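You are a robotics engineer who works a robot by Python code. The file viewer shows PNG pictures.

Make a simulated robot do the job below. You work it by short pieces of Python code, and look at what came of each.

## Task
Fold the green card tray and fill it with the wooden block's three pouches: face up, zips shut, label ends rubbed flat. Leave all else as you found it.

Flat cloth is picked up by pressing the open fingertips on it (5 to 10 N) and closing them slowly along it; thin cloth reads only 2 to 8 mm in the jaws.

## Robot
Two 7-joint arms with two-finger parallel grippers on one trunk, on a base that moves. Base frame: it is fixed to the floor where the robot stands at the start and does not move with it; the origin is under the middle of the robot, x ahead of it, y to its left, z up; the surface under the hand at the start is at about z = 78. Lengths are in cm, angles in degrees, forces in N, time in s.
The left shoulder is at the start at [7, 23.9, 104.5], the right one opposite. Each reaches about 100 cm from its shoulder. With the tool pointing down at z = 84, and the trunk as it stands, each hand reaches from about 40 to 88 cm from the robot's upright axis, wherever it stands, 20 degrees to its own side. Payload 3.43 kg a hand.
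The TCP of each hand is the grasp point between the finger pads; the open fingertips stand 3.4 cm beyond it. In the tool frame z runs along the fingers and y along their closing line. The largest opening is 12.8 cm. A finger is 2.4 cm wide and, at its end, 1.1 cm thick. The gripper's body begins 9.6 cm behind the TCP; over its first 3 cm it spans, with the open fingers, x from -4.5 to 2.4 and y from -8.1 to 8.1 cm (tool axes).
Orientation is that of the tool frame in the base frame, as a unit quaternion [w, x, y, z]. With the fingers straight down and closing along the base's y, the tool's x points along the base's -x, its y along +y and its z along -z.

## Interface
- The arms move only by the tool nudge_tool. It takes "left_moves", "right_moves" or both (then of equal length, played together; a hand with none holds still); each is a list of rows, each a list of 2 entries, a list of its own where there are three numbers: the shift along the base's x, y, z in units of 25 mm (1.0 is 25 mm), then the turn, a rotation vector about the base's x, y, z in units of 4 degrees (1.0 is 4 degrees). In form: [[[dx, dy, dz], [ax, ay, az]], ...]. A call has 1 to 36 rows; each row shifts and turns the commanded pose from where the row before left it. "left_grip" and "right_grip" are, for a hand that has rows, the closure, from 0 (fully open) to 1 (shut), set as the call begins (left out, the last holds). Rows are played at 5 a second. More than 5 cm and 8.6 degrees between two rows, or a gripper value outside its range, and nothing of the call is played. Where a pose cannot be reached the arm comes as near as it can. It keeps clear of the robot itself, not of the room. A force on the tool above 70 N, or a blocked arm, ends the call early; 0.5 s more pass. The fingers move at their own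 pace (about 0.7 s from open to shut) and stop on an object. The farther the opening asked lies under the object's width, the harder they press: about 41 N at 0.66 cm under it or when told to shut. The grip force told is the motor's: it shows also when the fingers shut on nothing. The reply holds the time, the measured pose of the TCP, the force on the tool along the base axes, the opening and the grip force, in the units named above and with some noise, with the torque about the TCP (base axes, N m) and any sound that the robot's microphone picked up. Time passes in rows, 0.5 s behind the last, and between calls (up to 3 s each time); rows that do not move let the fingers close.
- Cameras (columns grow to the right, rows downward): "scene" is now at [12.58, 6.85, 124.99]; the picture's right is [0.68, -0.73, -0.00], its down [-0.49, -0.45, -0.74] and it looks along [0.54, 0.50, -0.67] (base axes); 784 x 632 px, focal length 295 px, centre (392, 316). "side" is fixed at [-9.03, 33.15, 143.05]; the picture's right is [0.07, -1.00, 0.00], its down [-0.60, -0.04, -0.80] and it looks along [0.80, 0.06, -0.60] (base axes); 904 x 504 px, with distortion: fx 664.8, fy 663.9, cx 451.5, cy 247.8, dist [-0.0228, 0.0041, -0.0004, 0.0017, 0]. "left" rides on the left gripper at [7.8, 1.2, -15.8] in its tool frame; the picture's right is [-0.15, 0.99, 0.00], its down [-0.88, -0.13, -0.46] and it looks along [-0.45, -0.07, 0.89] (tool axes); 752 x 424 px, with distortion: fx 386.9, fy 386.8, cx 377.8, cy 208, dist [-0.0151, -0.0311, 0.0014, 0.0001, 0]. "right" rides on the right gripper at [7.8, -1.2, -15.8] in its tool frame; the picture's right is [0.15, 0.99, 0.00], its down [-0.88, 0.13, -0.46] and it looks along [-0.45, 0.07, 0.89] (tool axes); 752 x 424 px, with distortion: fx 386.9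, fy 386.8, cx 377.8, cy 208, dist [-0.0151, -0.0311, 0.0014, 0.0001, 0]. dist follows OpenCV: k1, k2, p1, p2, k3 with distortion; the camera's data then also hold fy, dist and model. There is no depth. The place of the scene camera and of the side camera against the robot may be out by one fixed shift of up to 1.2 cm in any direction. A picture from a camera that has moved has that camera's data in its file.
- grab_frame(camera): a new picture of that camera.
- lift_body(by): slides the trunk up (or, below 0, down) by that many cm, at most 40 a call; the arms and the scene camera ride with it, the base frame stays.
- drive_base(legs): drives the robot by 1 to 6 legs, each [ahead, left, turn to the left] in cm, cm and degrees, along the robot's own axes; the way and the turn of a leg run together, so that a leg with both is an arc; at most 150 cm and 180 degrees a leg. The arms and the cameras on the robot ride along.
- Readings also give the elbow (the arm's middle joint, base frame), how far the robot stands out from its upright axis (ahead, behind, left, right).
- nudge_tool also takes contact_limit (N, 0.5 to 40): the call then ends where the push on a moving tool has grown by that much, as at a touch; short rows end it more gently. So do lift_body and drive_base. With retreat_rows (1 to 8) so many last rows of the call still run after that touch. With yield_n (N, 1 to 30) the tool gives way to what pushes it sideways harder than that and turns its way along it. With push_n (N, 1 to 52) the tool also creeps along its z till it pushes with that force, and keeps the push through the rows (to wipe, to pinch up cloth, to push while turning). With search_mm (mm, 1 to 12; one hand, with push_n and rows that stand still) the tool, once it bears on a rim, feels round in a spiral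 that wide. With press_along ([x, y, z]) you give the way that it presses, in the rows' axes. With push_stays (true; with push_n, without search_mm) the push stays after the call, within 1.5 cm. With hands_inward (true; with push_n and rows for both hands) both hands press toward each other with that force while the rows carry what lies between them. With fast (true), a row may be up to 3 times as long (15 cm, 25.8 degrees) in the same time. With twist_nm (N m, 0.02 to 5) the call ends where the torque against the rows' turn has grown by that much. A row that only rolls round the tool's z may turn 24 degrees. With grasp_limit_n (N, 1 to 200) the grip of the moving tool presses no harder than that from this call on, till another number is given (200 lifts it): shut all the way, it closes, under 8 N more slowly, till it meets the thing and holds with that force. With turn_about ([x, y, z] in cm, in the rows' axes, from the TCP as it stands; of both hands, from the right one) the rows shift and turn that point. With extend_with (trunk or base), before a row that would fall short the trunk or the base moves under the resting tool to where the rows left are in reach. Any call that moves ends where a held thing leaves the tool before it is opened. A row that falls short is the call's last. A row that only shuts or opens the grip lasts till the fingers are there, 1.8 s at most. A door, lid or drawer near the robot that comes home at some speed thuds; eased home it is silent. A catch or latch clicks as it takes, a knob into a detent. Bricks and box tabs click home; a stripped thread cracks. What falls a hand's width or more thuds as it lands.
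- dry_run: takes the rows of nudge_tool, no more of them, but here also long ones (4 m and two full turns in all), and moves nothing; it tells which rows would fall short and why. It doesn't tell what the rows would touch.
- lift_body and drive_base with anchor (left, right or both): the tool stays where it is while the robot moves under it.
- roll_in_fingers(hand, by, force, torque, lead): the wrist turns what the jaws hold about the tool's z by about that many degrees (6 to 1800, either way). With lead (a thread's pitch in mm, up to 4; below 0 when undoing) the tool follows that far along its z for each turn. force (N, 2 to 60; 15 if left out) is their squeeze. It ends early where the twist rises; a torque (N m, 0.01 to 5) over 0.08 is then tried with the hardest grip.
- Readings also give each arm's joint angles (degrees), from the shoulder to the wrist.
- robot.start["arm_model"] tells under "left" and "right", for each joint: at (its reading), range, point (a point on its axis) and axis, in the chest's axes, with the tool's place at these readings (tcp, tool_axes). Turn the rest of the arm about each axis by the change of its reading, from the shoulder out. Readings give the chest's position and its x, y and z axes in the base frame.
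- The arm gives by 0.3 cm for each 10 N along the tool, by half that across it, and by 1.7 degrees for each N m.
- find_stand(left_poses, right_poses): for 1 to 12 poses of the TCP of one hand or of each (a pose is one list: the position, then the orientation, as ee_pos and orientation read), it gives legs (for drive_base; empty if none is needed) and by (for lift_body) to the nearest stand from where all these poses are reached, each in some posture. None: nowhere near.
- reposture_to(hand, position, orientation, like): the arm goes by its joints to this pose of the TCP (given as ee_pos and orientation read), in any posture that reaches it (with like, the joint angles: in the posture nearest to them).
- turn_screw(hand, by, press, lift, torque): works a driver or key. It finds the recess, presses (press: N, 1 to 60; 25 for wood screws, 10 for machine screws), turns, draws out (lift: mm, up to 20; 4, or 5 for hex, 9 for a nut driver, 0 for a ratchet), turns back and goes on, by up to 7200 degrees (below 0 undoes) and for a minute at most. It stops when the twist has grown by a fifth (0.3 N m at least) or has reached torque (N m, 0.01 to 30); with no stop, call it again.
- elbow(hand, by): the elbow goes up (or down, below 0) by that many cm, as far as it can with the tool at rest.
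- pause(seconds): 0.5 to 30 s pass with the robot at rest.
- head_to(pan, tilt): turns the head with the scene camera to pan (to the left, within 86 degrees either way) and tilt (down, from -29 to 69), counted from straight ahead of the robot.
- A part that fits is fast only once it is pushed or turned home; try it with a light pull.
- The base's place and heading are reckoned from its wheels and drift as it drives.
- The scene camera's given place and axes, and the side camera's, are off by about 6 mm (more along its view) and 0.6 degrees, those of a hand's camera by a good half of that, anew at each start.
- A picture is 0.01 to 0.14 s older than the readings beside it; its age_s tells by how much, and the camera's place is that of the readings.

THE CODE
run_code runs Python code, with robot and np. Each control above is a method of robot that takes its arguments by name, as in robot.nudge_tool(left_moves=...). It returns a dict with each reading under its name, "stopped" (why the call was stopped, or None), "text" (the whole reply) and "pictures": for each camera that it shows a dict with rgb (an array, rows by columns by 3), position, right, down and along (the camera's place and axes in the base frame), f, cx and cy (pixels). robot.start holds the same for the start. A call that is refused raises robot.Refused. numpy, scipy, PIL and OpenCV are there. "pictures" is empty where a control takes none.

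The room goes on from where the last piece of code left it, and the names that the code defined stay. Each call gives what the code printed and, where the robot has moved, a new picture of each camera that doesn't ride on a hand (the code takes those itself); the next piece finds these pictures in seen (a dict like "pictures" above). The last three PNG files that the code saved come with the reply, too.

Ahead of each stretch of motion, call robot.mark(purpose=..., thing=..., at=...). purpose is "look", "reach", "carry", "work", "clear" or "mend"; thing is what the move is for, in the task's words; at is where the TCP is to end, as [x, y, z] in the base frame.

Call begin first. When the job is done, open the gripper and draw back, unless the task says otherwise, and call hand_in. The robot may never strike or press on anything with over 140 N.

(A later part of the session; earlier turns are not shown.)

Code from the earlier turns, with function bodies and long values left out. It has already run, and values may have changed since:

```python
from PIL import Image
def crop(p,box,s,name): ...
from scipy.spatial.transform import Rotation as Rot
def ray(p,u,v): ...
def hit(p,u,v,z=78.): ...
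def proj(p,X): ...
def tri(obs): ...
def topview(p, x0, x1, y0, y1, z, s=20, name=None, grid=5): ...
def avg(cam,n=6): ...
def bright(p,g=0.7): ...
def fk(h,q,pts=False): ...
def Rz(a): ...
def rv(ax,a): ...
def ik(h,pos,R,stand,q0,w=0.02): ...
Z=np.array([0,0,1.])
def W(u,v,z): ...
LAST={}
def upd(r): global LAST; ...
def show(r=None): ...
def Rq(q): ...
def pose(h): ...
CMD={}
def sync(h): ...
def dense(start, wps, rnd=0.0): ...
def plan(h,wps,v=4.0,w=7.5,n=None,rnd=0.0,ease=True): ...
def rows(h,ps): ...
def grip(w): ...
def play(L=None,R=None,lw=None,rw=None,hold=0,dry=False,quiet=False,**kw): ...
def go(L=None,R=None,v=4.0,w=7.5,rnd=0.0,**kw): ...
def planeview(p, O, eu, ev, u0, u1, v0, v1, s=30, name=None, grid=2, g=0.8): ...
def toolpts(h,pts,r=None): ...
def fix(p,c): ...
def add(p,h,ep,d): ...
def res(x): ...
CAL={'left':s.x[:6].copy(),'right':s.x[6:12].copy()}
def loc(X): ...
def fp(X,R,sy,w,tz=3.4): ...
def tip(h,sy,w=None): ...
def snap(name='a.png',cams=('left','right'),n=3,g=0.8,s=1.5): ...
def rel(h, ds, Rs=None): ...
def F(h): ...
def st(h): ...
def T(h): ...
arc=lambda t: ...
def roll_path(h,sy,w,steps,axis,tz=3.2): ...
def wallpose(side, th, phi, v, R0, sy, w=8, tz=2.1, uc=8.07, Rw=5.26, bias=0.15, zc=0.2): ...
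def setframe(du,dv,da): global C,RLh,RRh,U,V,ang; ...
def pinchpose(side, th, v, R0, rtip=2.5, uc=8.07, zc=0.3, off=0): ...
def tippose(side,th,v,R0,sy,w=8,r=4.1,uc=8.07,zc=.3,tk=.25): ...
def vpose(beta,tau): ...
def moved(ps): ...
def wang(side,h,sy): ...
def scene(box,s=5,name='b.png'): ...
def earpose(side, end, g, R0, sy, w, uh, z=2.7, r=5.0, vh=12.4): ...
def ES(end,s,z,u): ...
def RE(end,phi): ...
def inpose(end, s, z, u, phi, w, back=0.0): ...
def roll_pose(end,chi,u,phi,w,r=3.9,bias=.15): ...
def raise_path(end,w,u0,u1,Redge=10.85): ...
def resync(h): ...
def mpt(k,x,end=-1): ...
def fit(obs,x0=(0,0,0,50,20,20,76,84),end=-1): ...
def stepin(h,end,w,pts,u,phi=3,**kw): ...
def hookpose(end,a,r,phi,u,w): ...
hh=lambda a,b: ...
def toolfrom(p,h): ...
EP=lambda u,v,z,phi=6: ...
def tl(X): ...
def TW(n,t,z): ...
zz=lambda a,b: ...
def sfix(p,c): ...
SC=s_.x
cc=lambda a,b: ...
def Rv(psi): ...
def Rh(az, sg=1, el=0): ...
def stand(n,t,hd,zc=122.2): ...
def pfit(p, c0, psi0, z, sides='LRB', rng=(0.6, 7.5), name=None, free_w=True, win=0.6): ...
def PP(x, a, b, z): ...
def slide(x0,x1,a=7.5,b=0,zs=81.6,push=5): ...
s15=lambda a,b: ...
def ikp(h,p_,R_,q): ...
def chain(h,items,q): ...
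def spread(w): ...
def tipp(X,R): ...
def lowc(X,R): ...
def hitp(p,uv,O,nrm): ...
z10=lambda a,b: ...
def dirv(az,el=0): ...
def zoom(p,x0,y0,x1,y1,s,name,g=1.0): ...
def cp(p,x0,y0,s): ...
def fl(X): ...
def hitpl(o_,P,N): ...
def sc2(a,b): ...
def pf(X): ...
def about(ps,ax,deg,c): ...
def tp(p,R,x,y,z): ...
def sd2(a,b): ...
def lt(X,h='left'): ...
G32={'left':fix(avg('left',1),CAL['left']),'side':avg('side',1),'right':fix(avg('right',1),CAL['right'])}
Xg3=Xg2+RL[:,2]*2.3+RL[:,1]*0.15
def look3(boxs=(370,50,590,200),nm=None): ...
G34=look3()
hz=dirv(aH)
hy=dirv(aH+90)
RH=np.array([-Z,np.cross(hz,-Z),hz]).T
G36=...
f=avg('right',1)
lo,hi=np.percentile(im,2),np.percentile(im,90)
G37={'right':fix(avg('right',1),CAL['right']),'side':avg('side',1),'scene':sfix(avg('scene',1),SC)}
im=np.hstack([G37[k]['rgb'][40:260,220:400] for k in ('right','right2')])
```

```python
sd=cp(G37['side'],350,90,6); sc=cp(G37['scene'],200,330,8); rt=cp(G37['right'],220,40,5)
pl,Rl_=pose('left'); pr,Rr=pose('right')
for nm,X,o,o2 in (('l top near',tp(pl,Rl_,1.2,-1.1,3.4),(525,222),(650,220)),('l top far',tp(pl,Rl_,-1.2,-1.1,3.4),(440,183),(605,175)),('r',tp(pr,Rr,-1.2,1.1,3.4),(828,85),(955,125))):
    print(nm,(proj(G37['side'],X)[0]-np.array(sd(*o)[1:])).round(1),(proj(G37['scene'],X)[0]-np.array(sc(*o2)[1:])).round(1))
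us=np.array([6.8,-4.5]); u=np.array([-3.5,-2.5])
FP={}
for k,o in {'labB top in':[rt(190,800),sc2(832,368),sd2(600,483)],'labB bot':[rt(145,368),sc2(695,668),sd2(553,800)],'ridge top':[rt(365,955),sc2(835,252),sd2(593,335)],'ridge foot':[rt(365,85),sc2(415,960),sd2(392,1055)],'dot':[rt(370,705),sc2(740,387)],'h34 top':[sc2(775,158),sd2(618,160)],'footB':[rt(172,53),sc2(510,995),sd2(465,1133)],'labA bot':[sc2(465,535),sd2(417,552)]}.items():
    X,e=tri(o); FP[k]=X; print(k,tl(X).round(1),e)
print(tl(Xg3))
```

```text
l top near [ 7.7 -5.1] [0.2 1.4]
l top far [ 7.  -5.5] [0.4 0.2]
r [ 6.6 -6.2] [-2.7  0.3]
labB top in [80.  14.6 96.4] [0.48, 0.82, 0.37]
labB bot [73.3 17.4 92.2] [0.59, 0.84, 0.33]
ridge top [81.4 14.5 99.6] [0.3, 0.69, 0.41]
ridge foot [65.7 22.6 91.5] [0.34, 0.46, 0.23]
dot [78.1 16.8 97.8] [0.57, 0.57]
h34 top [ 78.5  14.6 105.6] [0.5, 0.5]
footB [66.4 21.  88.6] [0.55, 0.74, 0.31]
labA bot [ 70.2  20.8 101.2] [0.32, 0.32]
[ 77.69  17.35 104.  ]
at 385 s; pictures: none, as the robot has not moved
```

```python
sync('left'); sync('right')
XH=TW(70,24,107)
def Rt(tilt,psi=125): return Rot.from_rotvec(np.radians(tilt)*dirv(psi-90)).as_matrix()@Rv(psi)
R45=Rt(45); print((R45[:,2]@hz).round(2),R45[2,2].round(2))
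pV=tipp(XH+hz*11.5+Z*3,R45)
pr,Rr=CMD['right']
n=17
PL=plan('left',[tipp(XH,RH)],n=n)
PR=plan('right',[(pr*0.55+pV[0]*0.45+Z*2+hz*2,Rot.from_rotvec(0.5*Rot.from_matrix(R45@Rr.T).as_rotvec()).as_matrix()@Rr),pV],n=n,rnd=3)
chain('right',[('r',*pV)],np.array(LAST['right_joint angles']))
print(np.degrees(Rot.from_matrix(R45@Rr.T).magnitude()))
robot.mark(purpose='mend',thing='Flores pouch: let it hang flat and reach for its zip edge',at=list(pV[0]))
r=play(PL,PR,rw=5.0,hold=3)
G38={'right':fix(avg('right',1),CAL['right']),'side':avg('side',1),'scene':sfix(avg('scene',1),SC),'left':fix(avg('left',1),CAL['left'])}
zoom(G38['side'],300,20,560,290,4,'b.png',0.9); zoom(G38['scene'],170,300,350,470,6,'a.png',0.9); zoom(G38['right'],0,0,752,424,2,'c.png',0.9)
```

```text
-0.71 -0.71
r        [ 80.  54. -64. 100. 119. -76. -44.] e 0.00 mg 38 elbow [ 78. -32. 118.] wrist [ 88.  -1. 129.]
98.40599264528417
t 389.4 stopped None
  left [56.43, 46.34, 107.03] [0.669, 0.227, 0.67, -0.227] F [-0.5, 0.6, 0.3] T [0.01, 0.01, 0.01] w 0.0 g 28.1 q [ 34.  16. -23. 102. 102. -65. -50.] el [11. 49. 90.]
  right [70.29, 36.07, 112.36] [-0.123, 0.874, -0.295, -0.365] F [0.1, 0.1, 0.6] T [0.0, -0.02, 0.03] w 5.03 g 0.0 q [ 76.  54. -58. 103. 116. -78. -42.] el [ 84.  -6. 118.]
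  > left joints allow a turn about the tool's z of: [120.0, -260.0]
  > right joints allow a turn about the tool's z of: [250.0, -130.0]
  > stops so far: 1, the hardest at 103 N
at 391 s; pictures: scene, side, b.png, a.png, c.png
```

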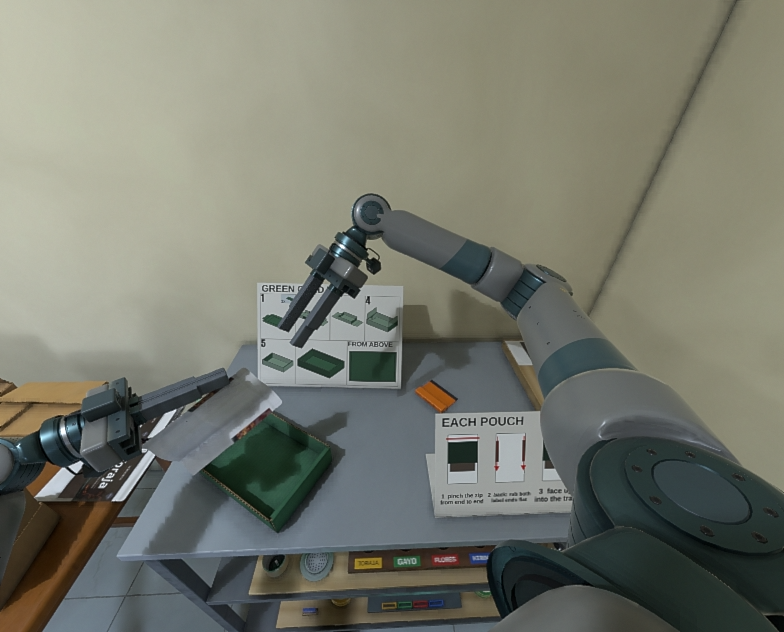

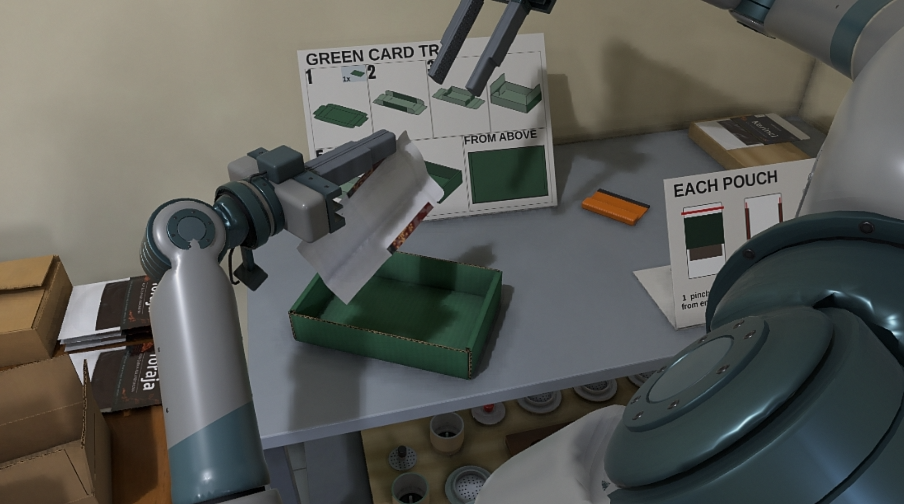

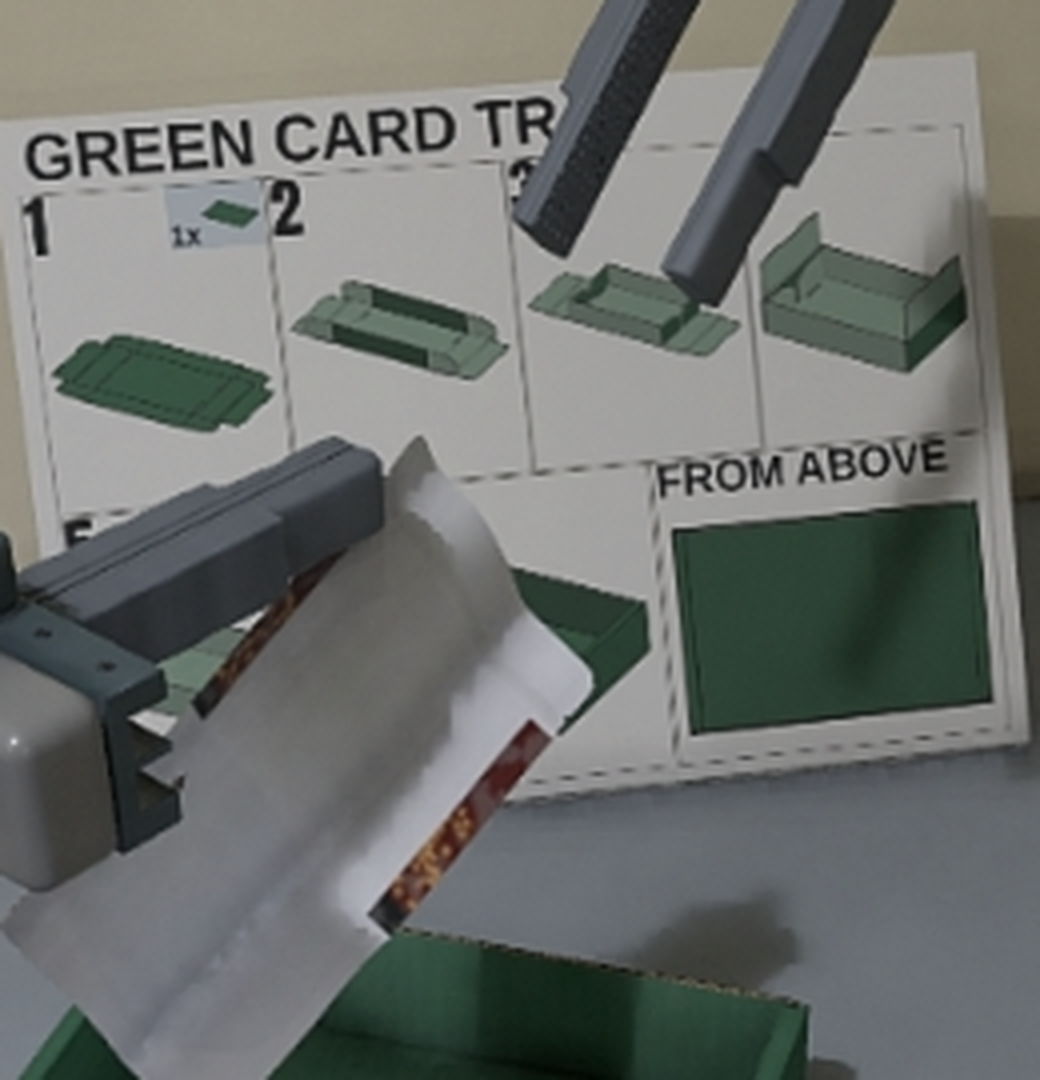

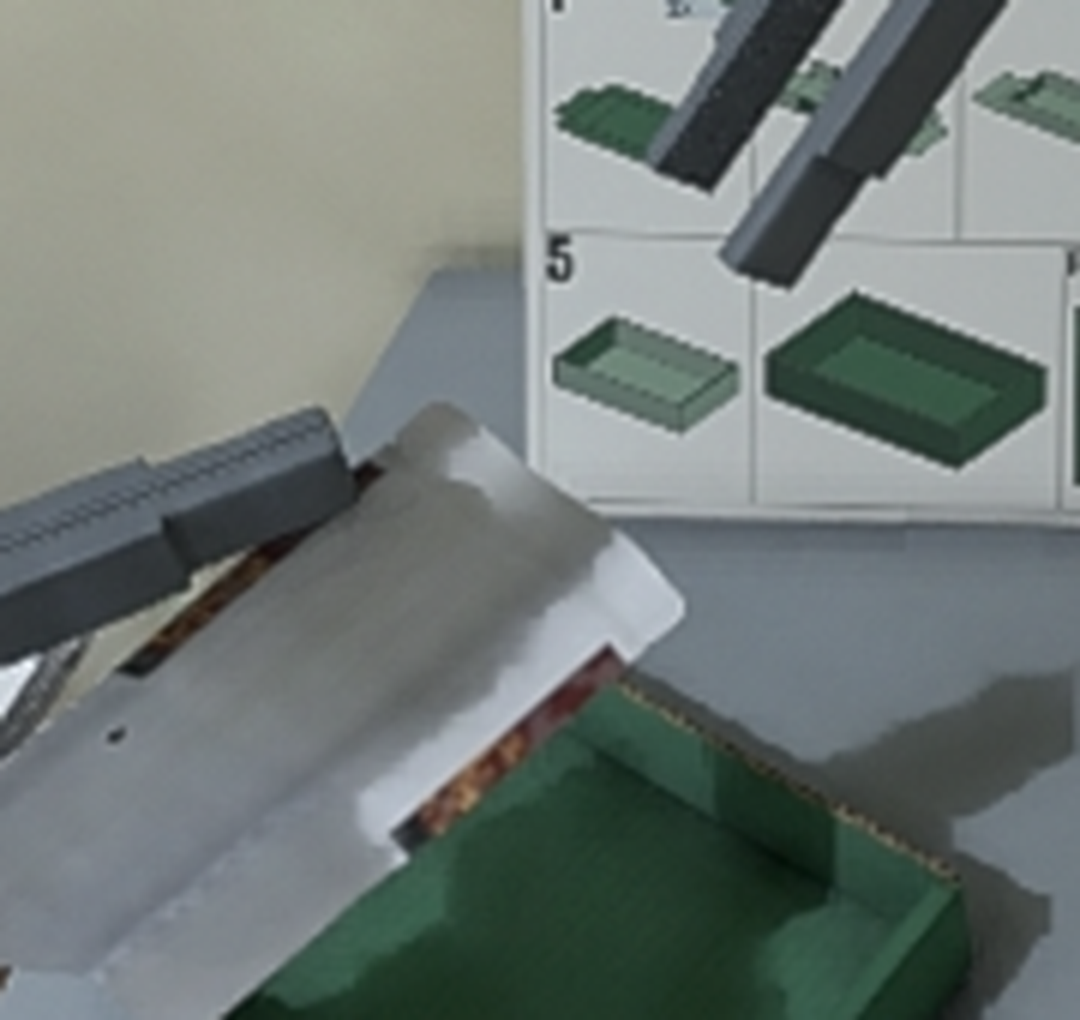

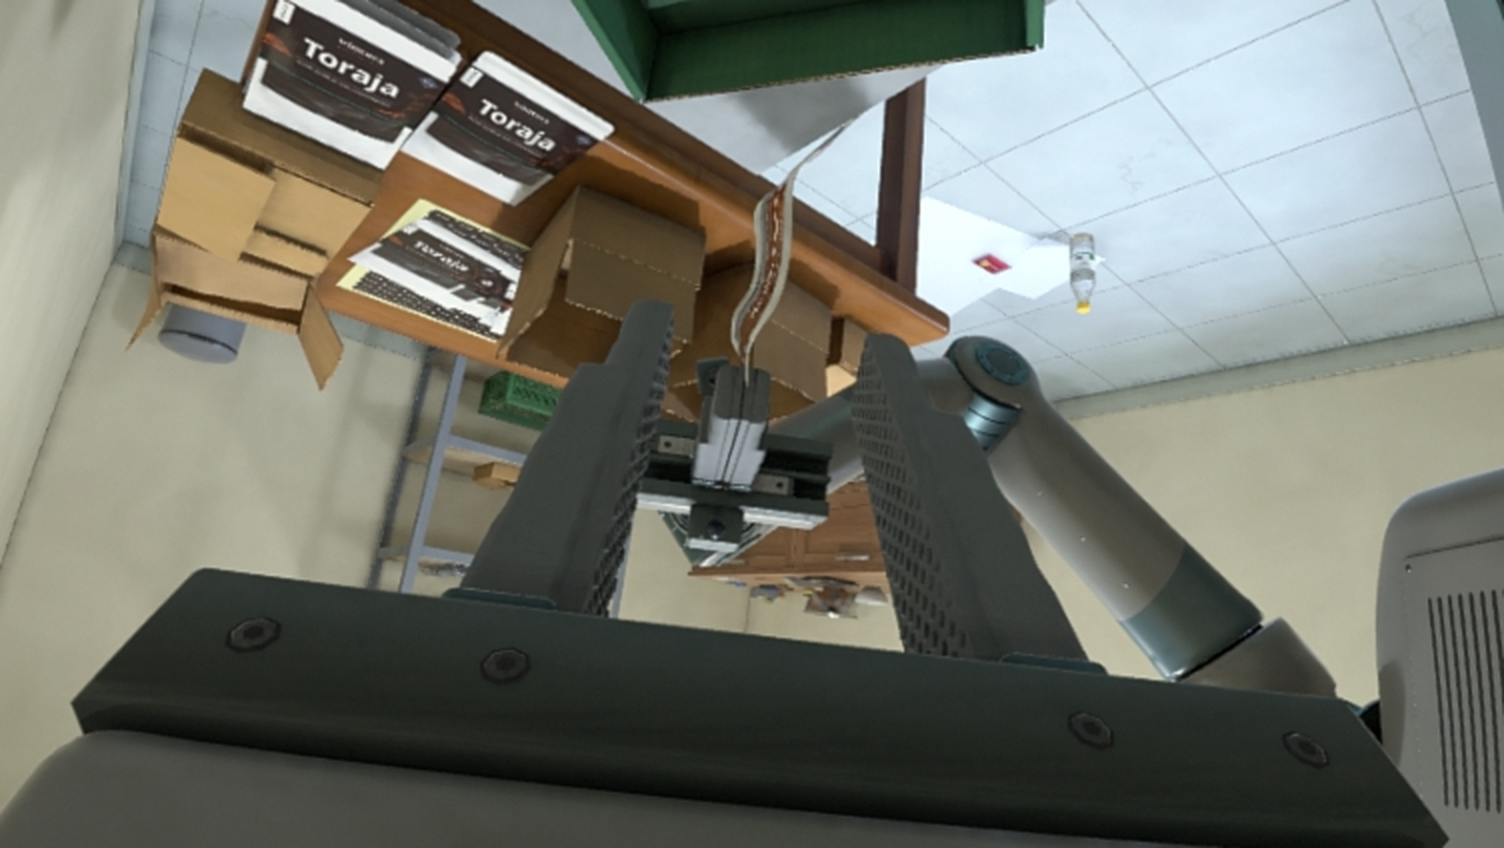

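```python
sd=cp(G38['side'],300,20,4); sc=cp(G38['scene'],170,300,6); rt=cp(G38['right'],0,0,2)
us=np.array([7.0,-5.0]); u=np.array([0,0.8])
def hf(X): d=np.array(X)-XH; return np.array([d@hz,d@hy,d[2]]).round(2)
FP={}
for k,o in {'A':[rt(747,362),sc2(440,398),sd2(420,432)],'B':[rt(857,116),sc2(690,610),sd2(600,688)],'ridge':[rt(783,183),sc2(615,528),sd2(522,597)],'lb':[sc2(410,860),sd2(388,937)],'lt':[sc2(625,667),sd2(553,738)]}.items():
    X,e=tri(o); FP[k]=X; print(k,hf(X),e)
a1=FP['lb']-FP['lt']; a1/=np.linalg.norm(a1); a2=FP['B']-FP['A']; print(np.linalg.norm(a2)); a2/=np.linalg.norm(a2)
print('long axis',hf(XH+a1),'top edge',hf(XH+a2))
```

```text
A [2.83 0.32 0.24] [0.49, 0.34, 0.29]
B [ 7.13 -2.92 -9.07] [0.24, 0.2, 0.14]
ridge [ 6.1  -0.52 -6.33] [0.24, 0.31, 0.23]
lb [ -2.97  -3.43 -13.14] [0.19, 0.19]
lt [ 4.62 -3.43 -9.62] [0.18, 0.18]
10.751632536839152
long axis [-0.91 -0.   -0.42] top edge [ 0.4  -0.3  -0.87]
at 391 s; pictures: none, as the robot has not moved
```

```python
R63=Rt(63); Mc=XH+hz*5.1-hy*0.5-Z*4.4
wR=[tipp(Mc-R63[:,2]*2.5,R63),tipp(Mc+R63[:,2]*4.2,R63)]
robot.mark(purpose='reach',thing='Flores pouch: the middle of its zip',at=list(wR[-1][0]))
r=go(R=wR,v=2,w=6,rnd=2,hold=1)
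G39={'right':fix(avg('right',1),CAL['right']),'side':avg('side',1),'scene':sfix(avg('scene',1),SC)}
zoom(G39['side'],280,60,540,320,4,'b.png',0.9); zoom(G39['scene'],130,320,350,490,6,'a.png',0.9); zoom(G39['right'],200,0,560,330,3,'c.png',0.9)
```

```text
t 393.4 stopped None
  left [56.42, 46.36, 107.03] [0.669, 0.228, 0.669, -0.228] F [-1.3, -0.1, -0.6] T [0.02, -0.02, 0.04] w 0.0 g 27.9 q [ 35.  16. -23. 102. 102. -65. -49.] el [11. 49. 90.]
  right [62.3, 41.28, 102.47] [-0.166, 0.809, -0.27, -0.495] F [-0.1, 0.6, -0.4] T [0.0, 0.02, 0.02] w 5.03 g 0.1 q [ 58.  49. -58. 105. 118. -56. -52.] el [ 82.  -5. 108.]
  > right joints allow a turn about the tool's z of: [260.0, -120.0]
  > stops so far: 1, the hardest at 103 N
at 395 s; pictures: scene, side, b.png, a.png, c.png
```

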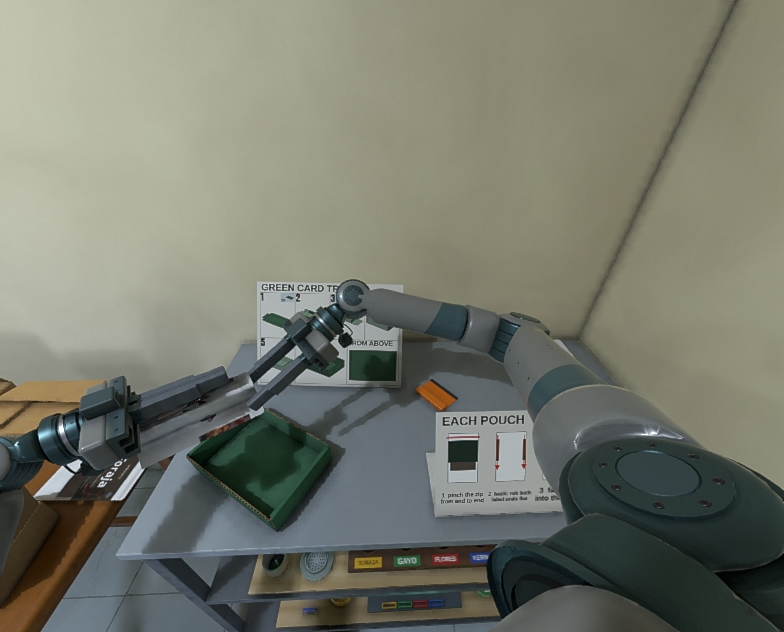

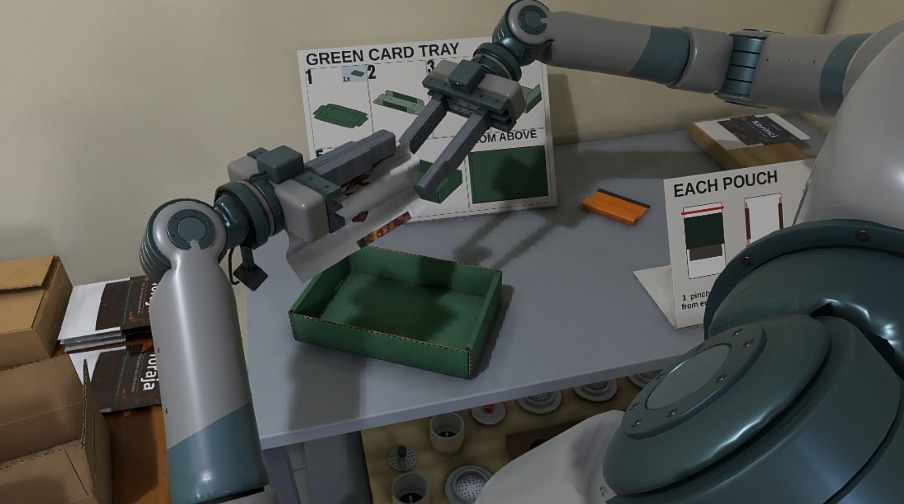

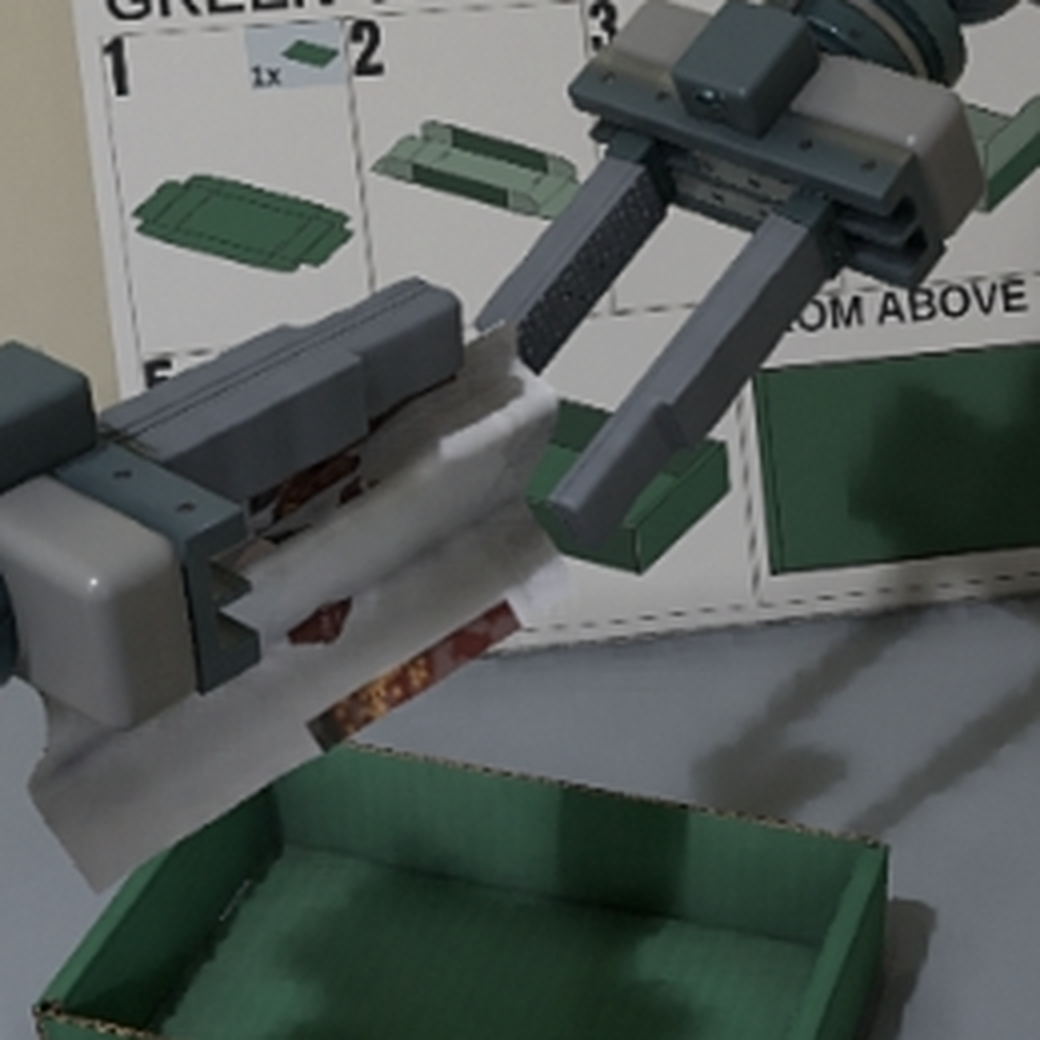

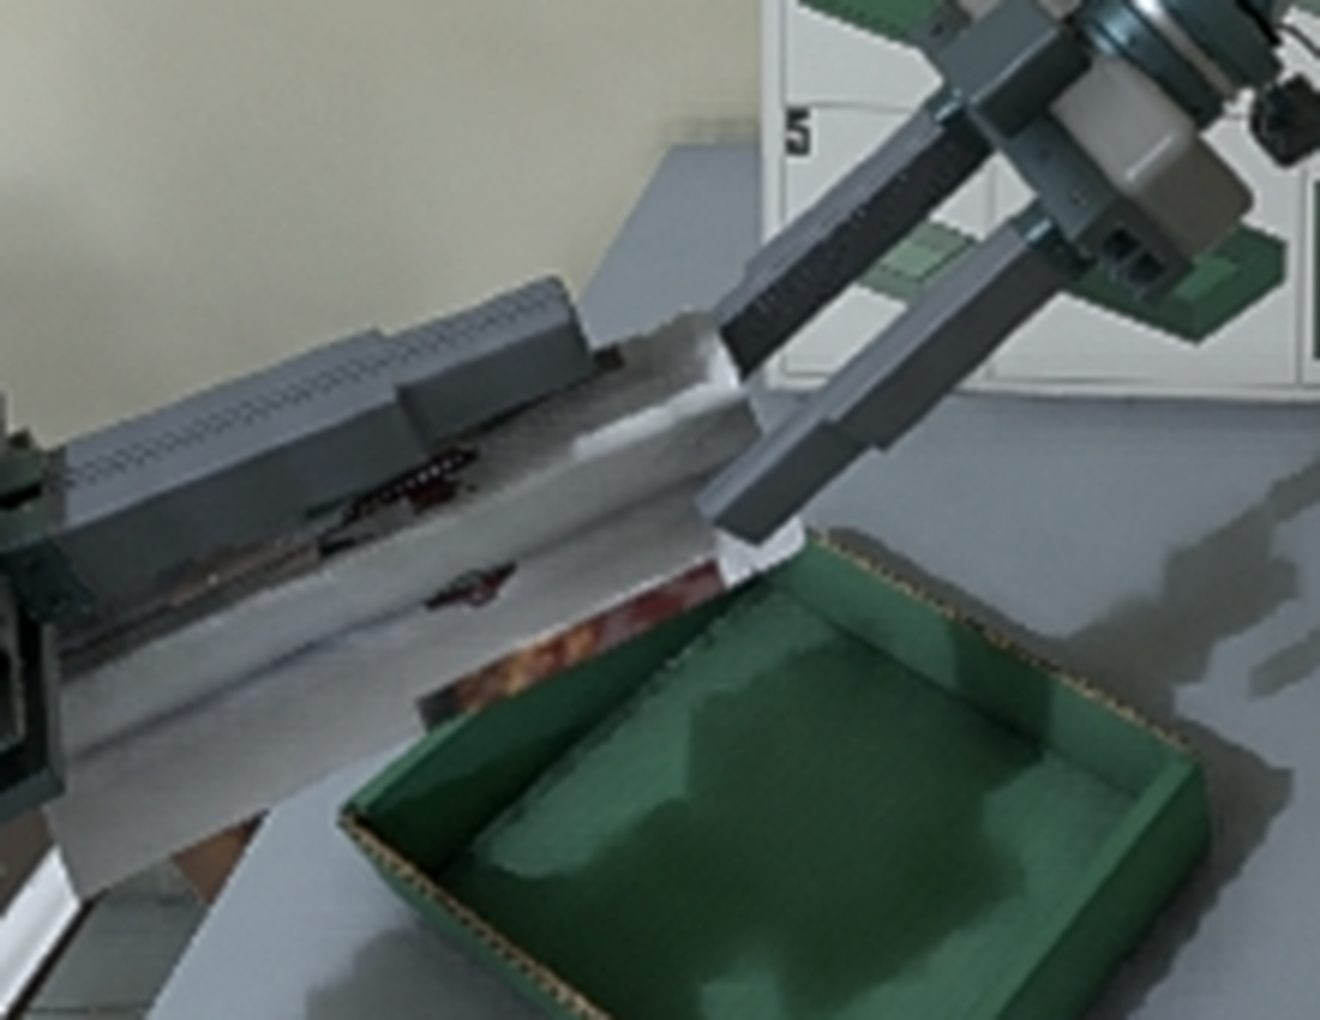

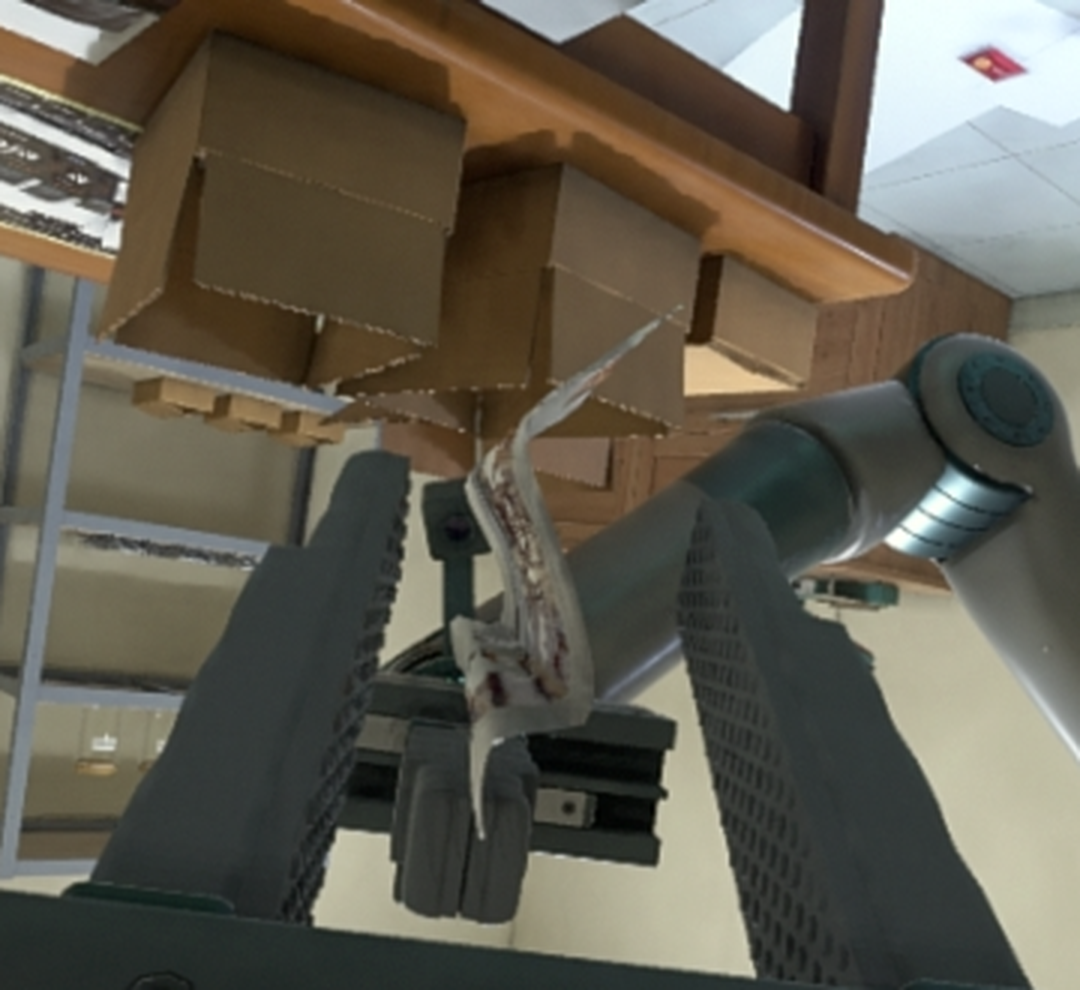

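```python
R74=Rt(74); pD=tipp(XH-hz*1.8-hy*0.5-Z*6.6,R74)
r=go(R=[pD],v=1.5,w=5,quiet=True)
r=play(R=[pD],rw=0.0,grasp_limit_n=10)
G40={'right':fix(avg('right',1),CAL['right']),'side':avg('side',1),'scene':sfix(avg('scene',1),SC)}
zoom(G40['side'],280,60,540,320,4,'b.png',0.9); zoom(G40['scene'],130,320,350,490,6,'a.png',0.9); zoom(G40['right'],200,0,560,330,3,'c.png',0.9)
r=upd(robot.pause(seconds=0.5)); print(LAST['right_gripper_width'],LAST['right_grip_force'])
```

```text
t 402.9 stopped None
  left [56.42, 46.37, 107.03] [0.669, 0.228, 0.669, -0.227] F [1.0, 0.7, 0.1] T [0.01, -0.03, -0.03] w 0.0 g 27.9 q [ 34.  16. -23. 102. 102. -65. -50.] el [11. 49. 90.]
  right [59.96, 42.98, 101.42] [-0.194, 0.757, -0.253, -0.57] F [1.1, -0.5, -0.9] T [0.0, 0.0, 0.01] w 0.17 g 20.5 q [ 50.  46. -54. 103. 124. -51. -62.] el [ 81.  -4. 103.]
  > right joints allow a turn about the tool's z of: [260.0, -120.0]
  > stops so far: 1, the hardest at 103 N
0.17 21.0
at 406 s; pictures: scene, side, b.png, a.png, c.png
```

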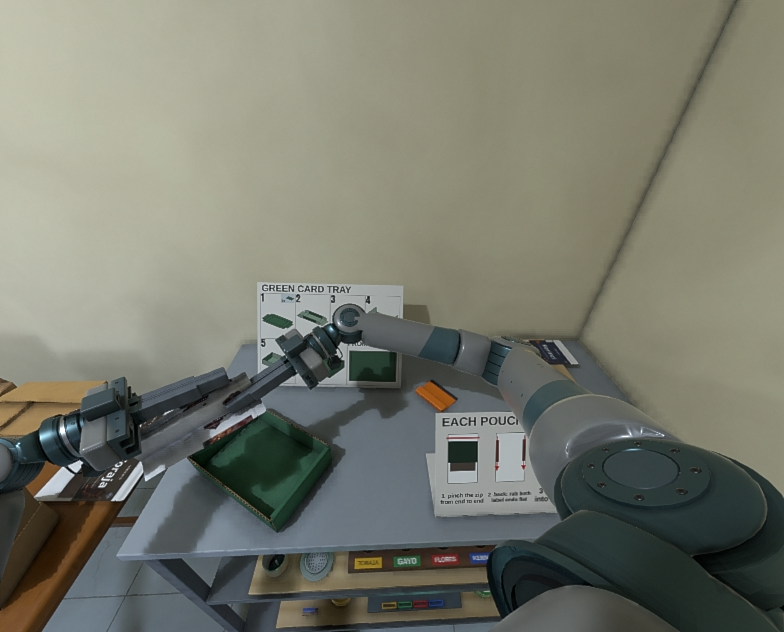

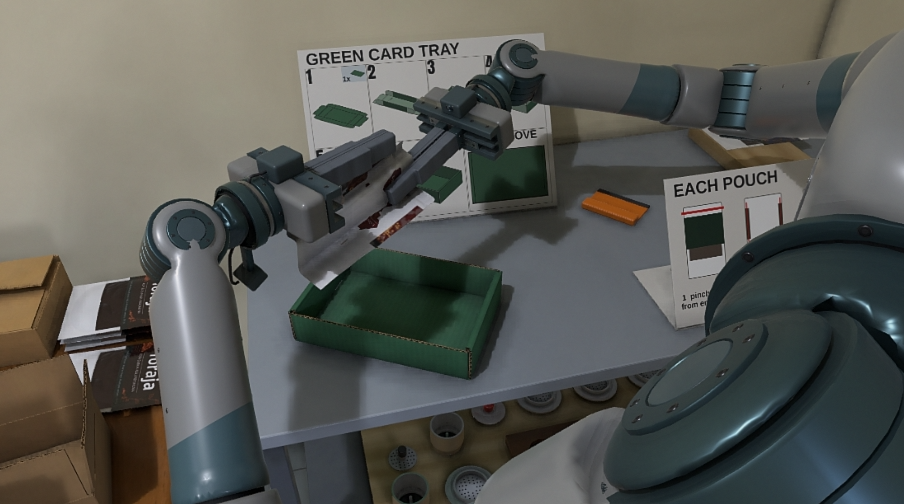

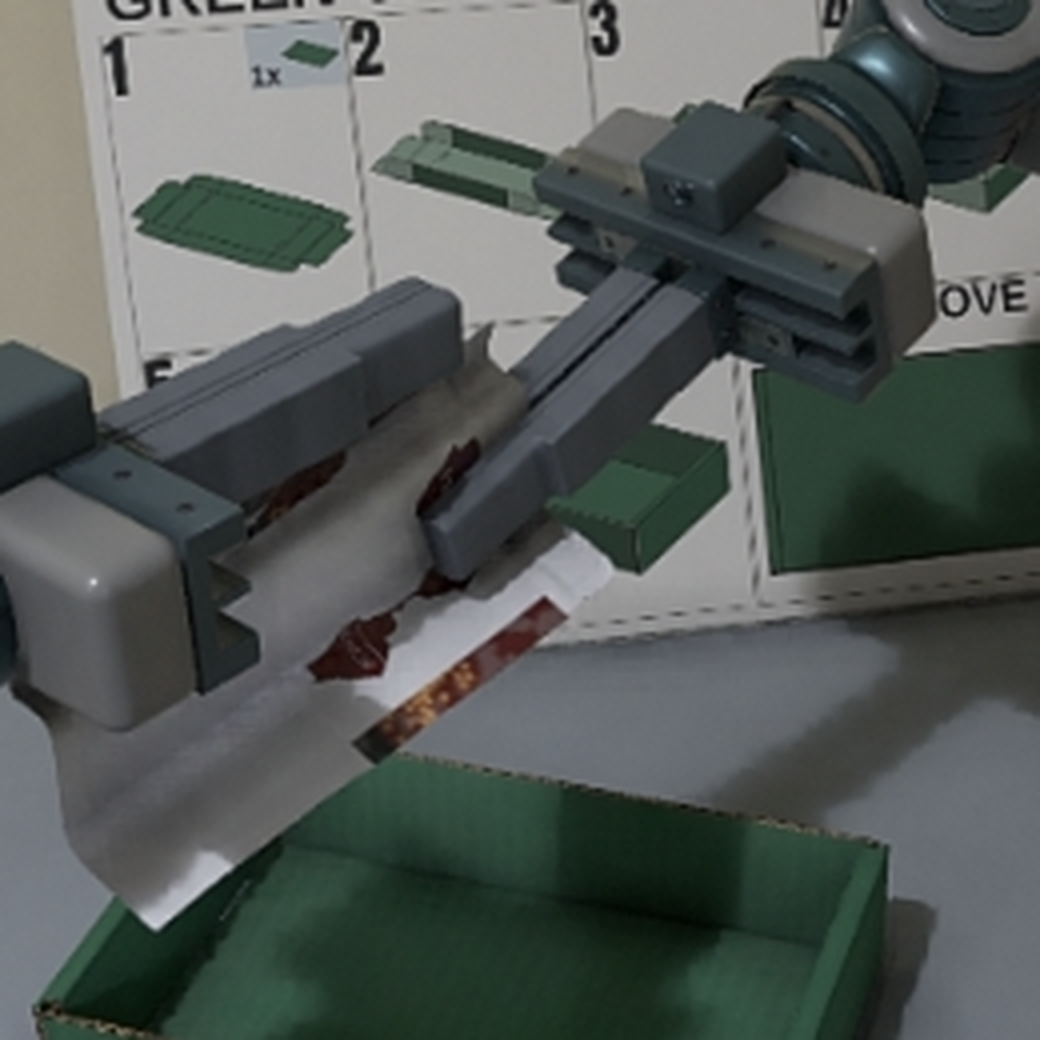

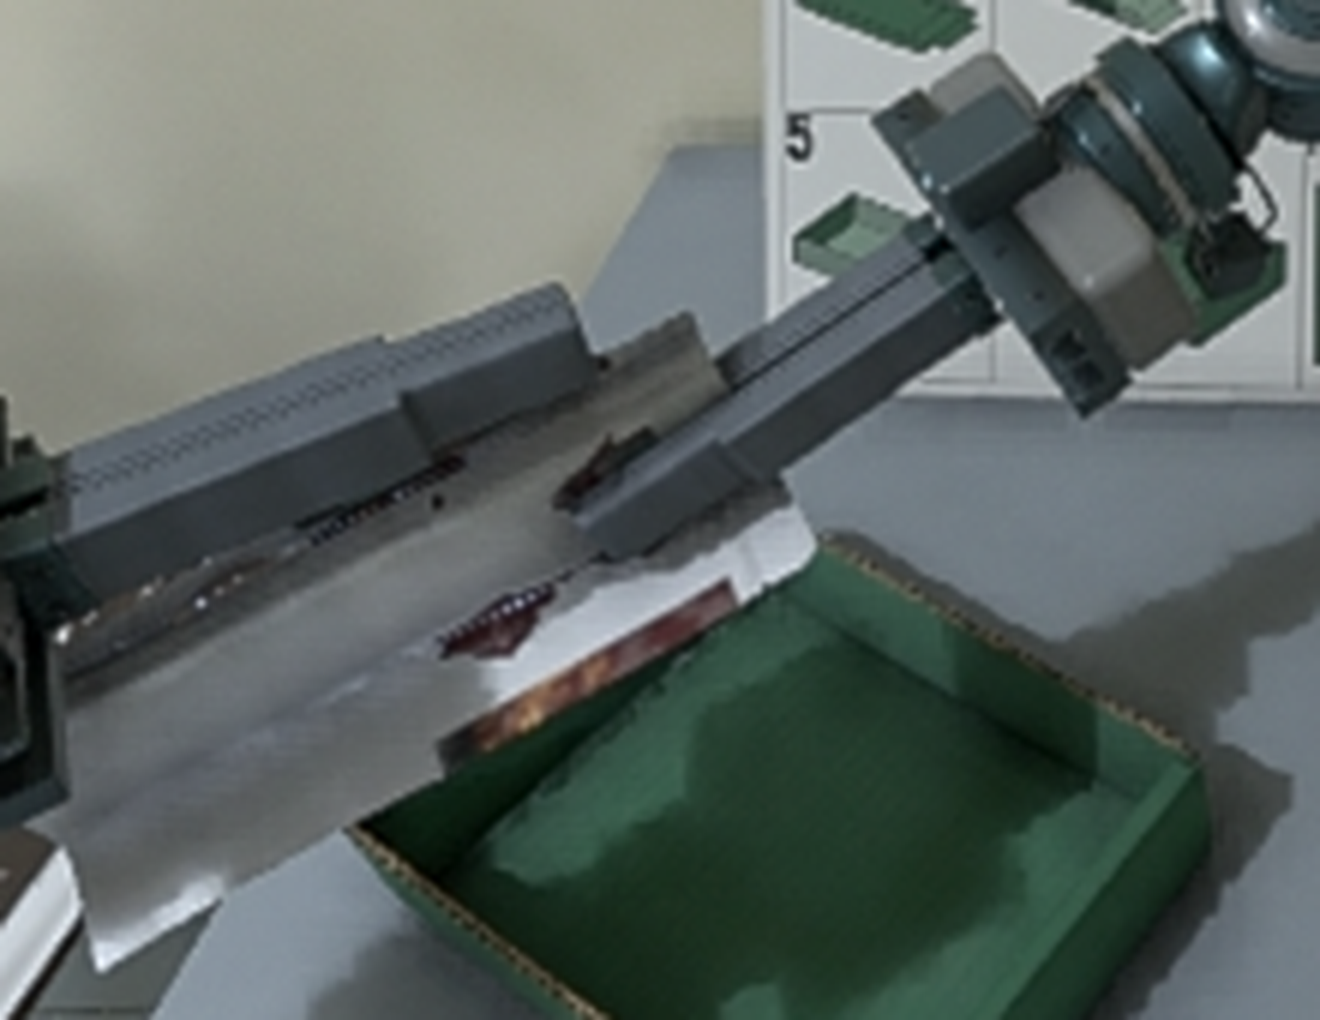

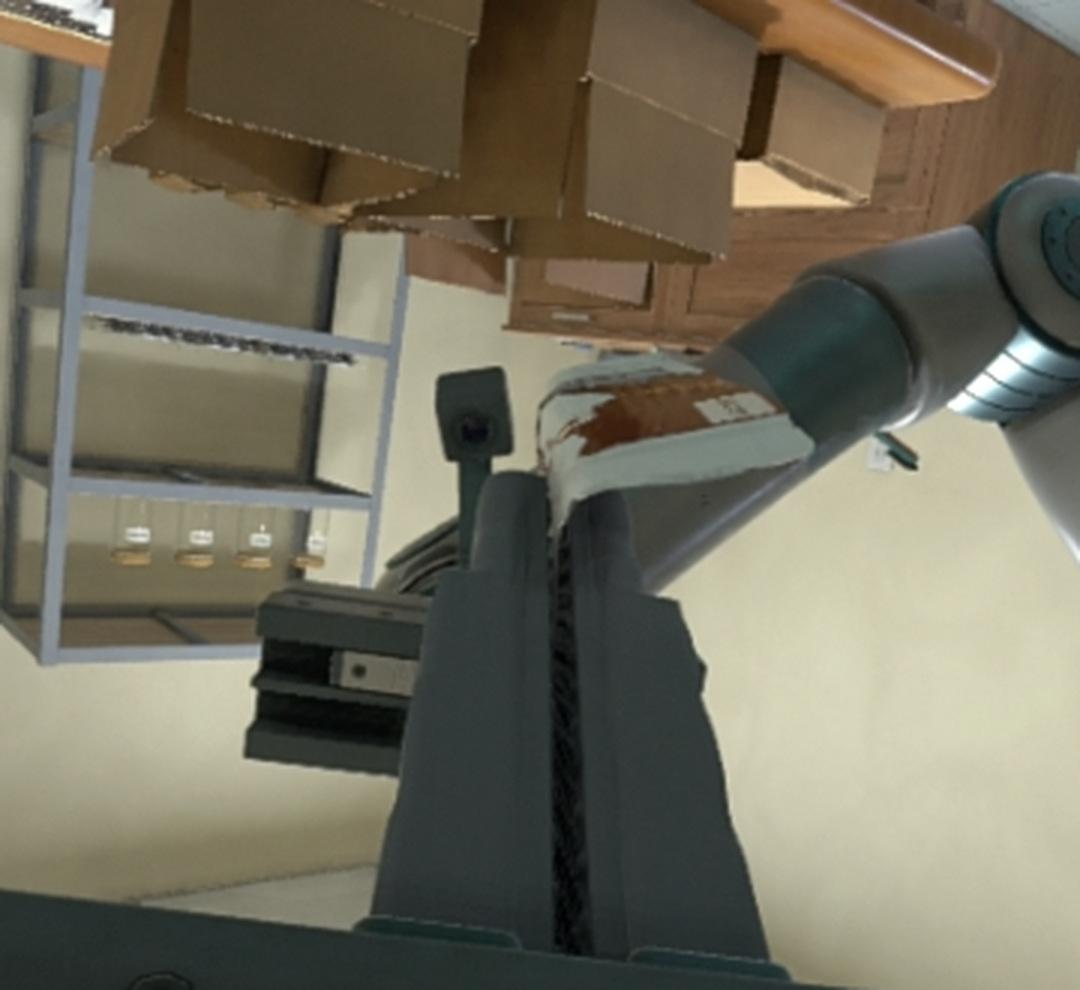

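```python
XV=XH+hz*7-Z*3
pV=tipp(XV,Rv(125))
pl0=CMD['left']
PL=[pl0]*3+plan('left',[(pl0[0]+Z*2-hz*0.5,RH),tipp(XH-hz*4.5+Z*0,RH)],n=14,rnd=1)
PR=[CMD['right']]*4+plan('right',[tipp(XH+hz*2.5-hy*0.3-Z*6,Rt(50)),pV],n=13,rnd=3)
chain('right',[('r',*pV)],np.array(LAST['right_joint angles']))
robot.mark(purpose='carry',thing='Flores pouch: hang it from its zip above the tray',at=list(pV[0]))
r=play(PL,PR,lw=3.0,hold=3)
G41={'right':fix(avg('right',1),CAL['right']),'side':avg('side',1),'scene':sfix(avg('scene',1),SC),'left':fix(avg('left',1),CAL['left'])}
zoom(G41['side'],280,40,540,300,4,'b.png',0.9); zoom(G41['left'],200,0,560,330,3,'a.png',0.9); zoom(G41['right'],200,0,560,330,3,'c.png',0.9)
```

```text
r        [ 99.  32. -89. 101.  99. -94. -20.] e 0.00 mg 20 elbow [ 79. -15. 128.] wrist [ 74.  18. 131.]
t 410.7 stopped None
  left [52.86, 49.24, 106.98] [0.67, 0.225, 0.671, -0.226] F [-0.3, -0.2, 0.5] T [0.02, -0.02, 0.0] w 3.0 g 0.1 q [ 33.  20. -20. 103. 106. -67. -51.] el [ 8. 49. 90.]
  right [64.91, 40.29, 107.4] [0.0, 0.948, -0.319, 0.001] F [0.3, -0.8, -0.3] T [-0.03, -0.01, 0.01] w 0.17 g 20.6 q [ 95.  32. -82. 103.  96. -99. -18.] el [ 81.  11. 126.]
  > left joints allow a turn about the tool's z of: [120.0, -260.0]
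  > right joints allow a turn about the tool's z of: [190.0, -150.0]
  > stops so far: 1, the hardest at 103 N
at 412 s; pictures: scene, side, b.png, a.png, c.png
```

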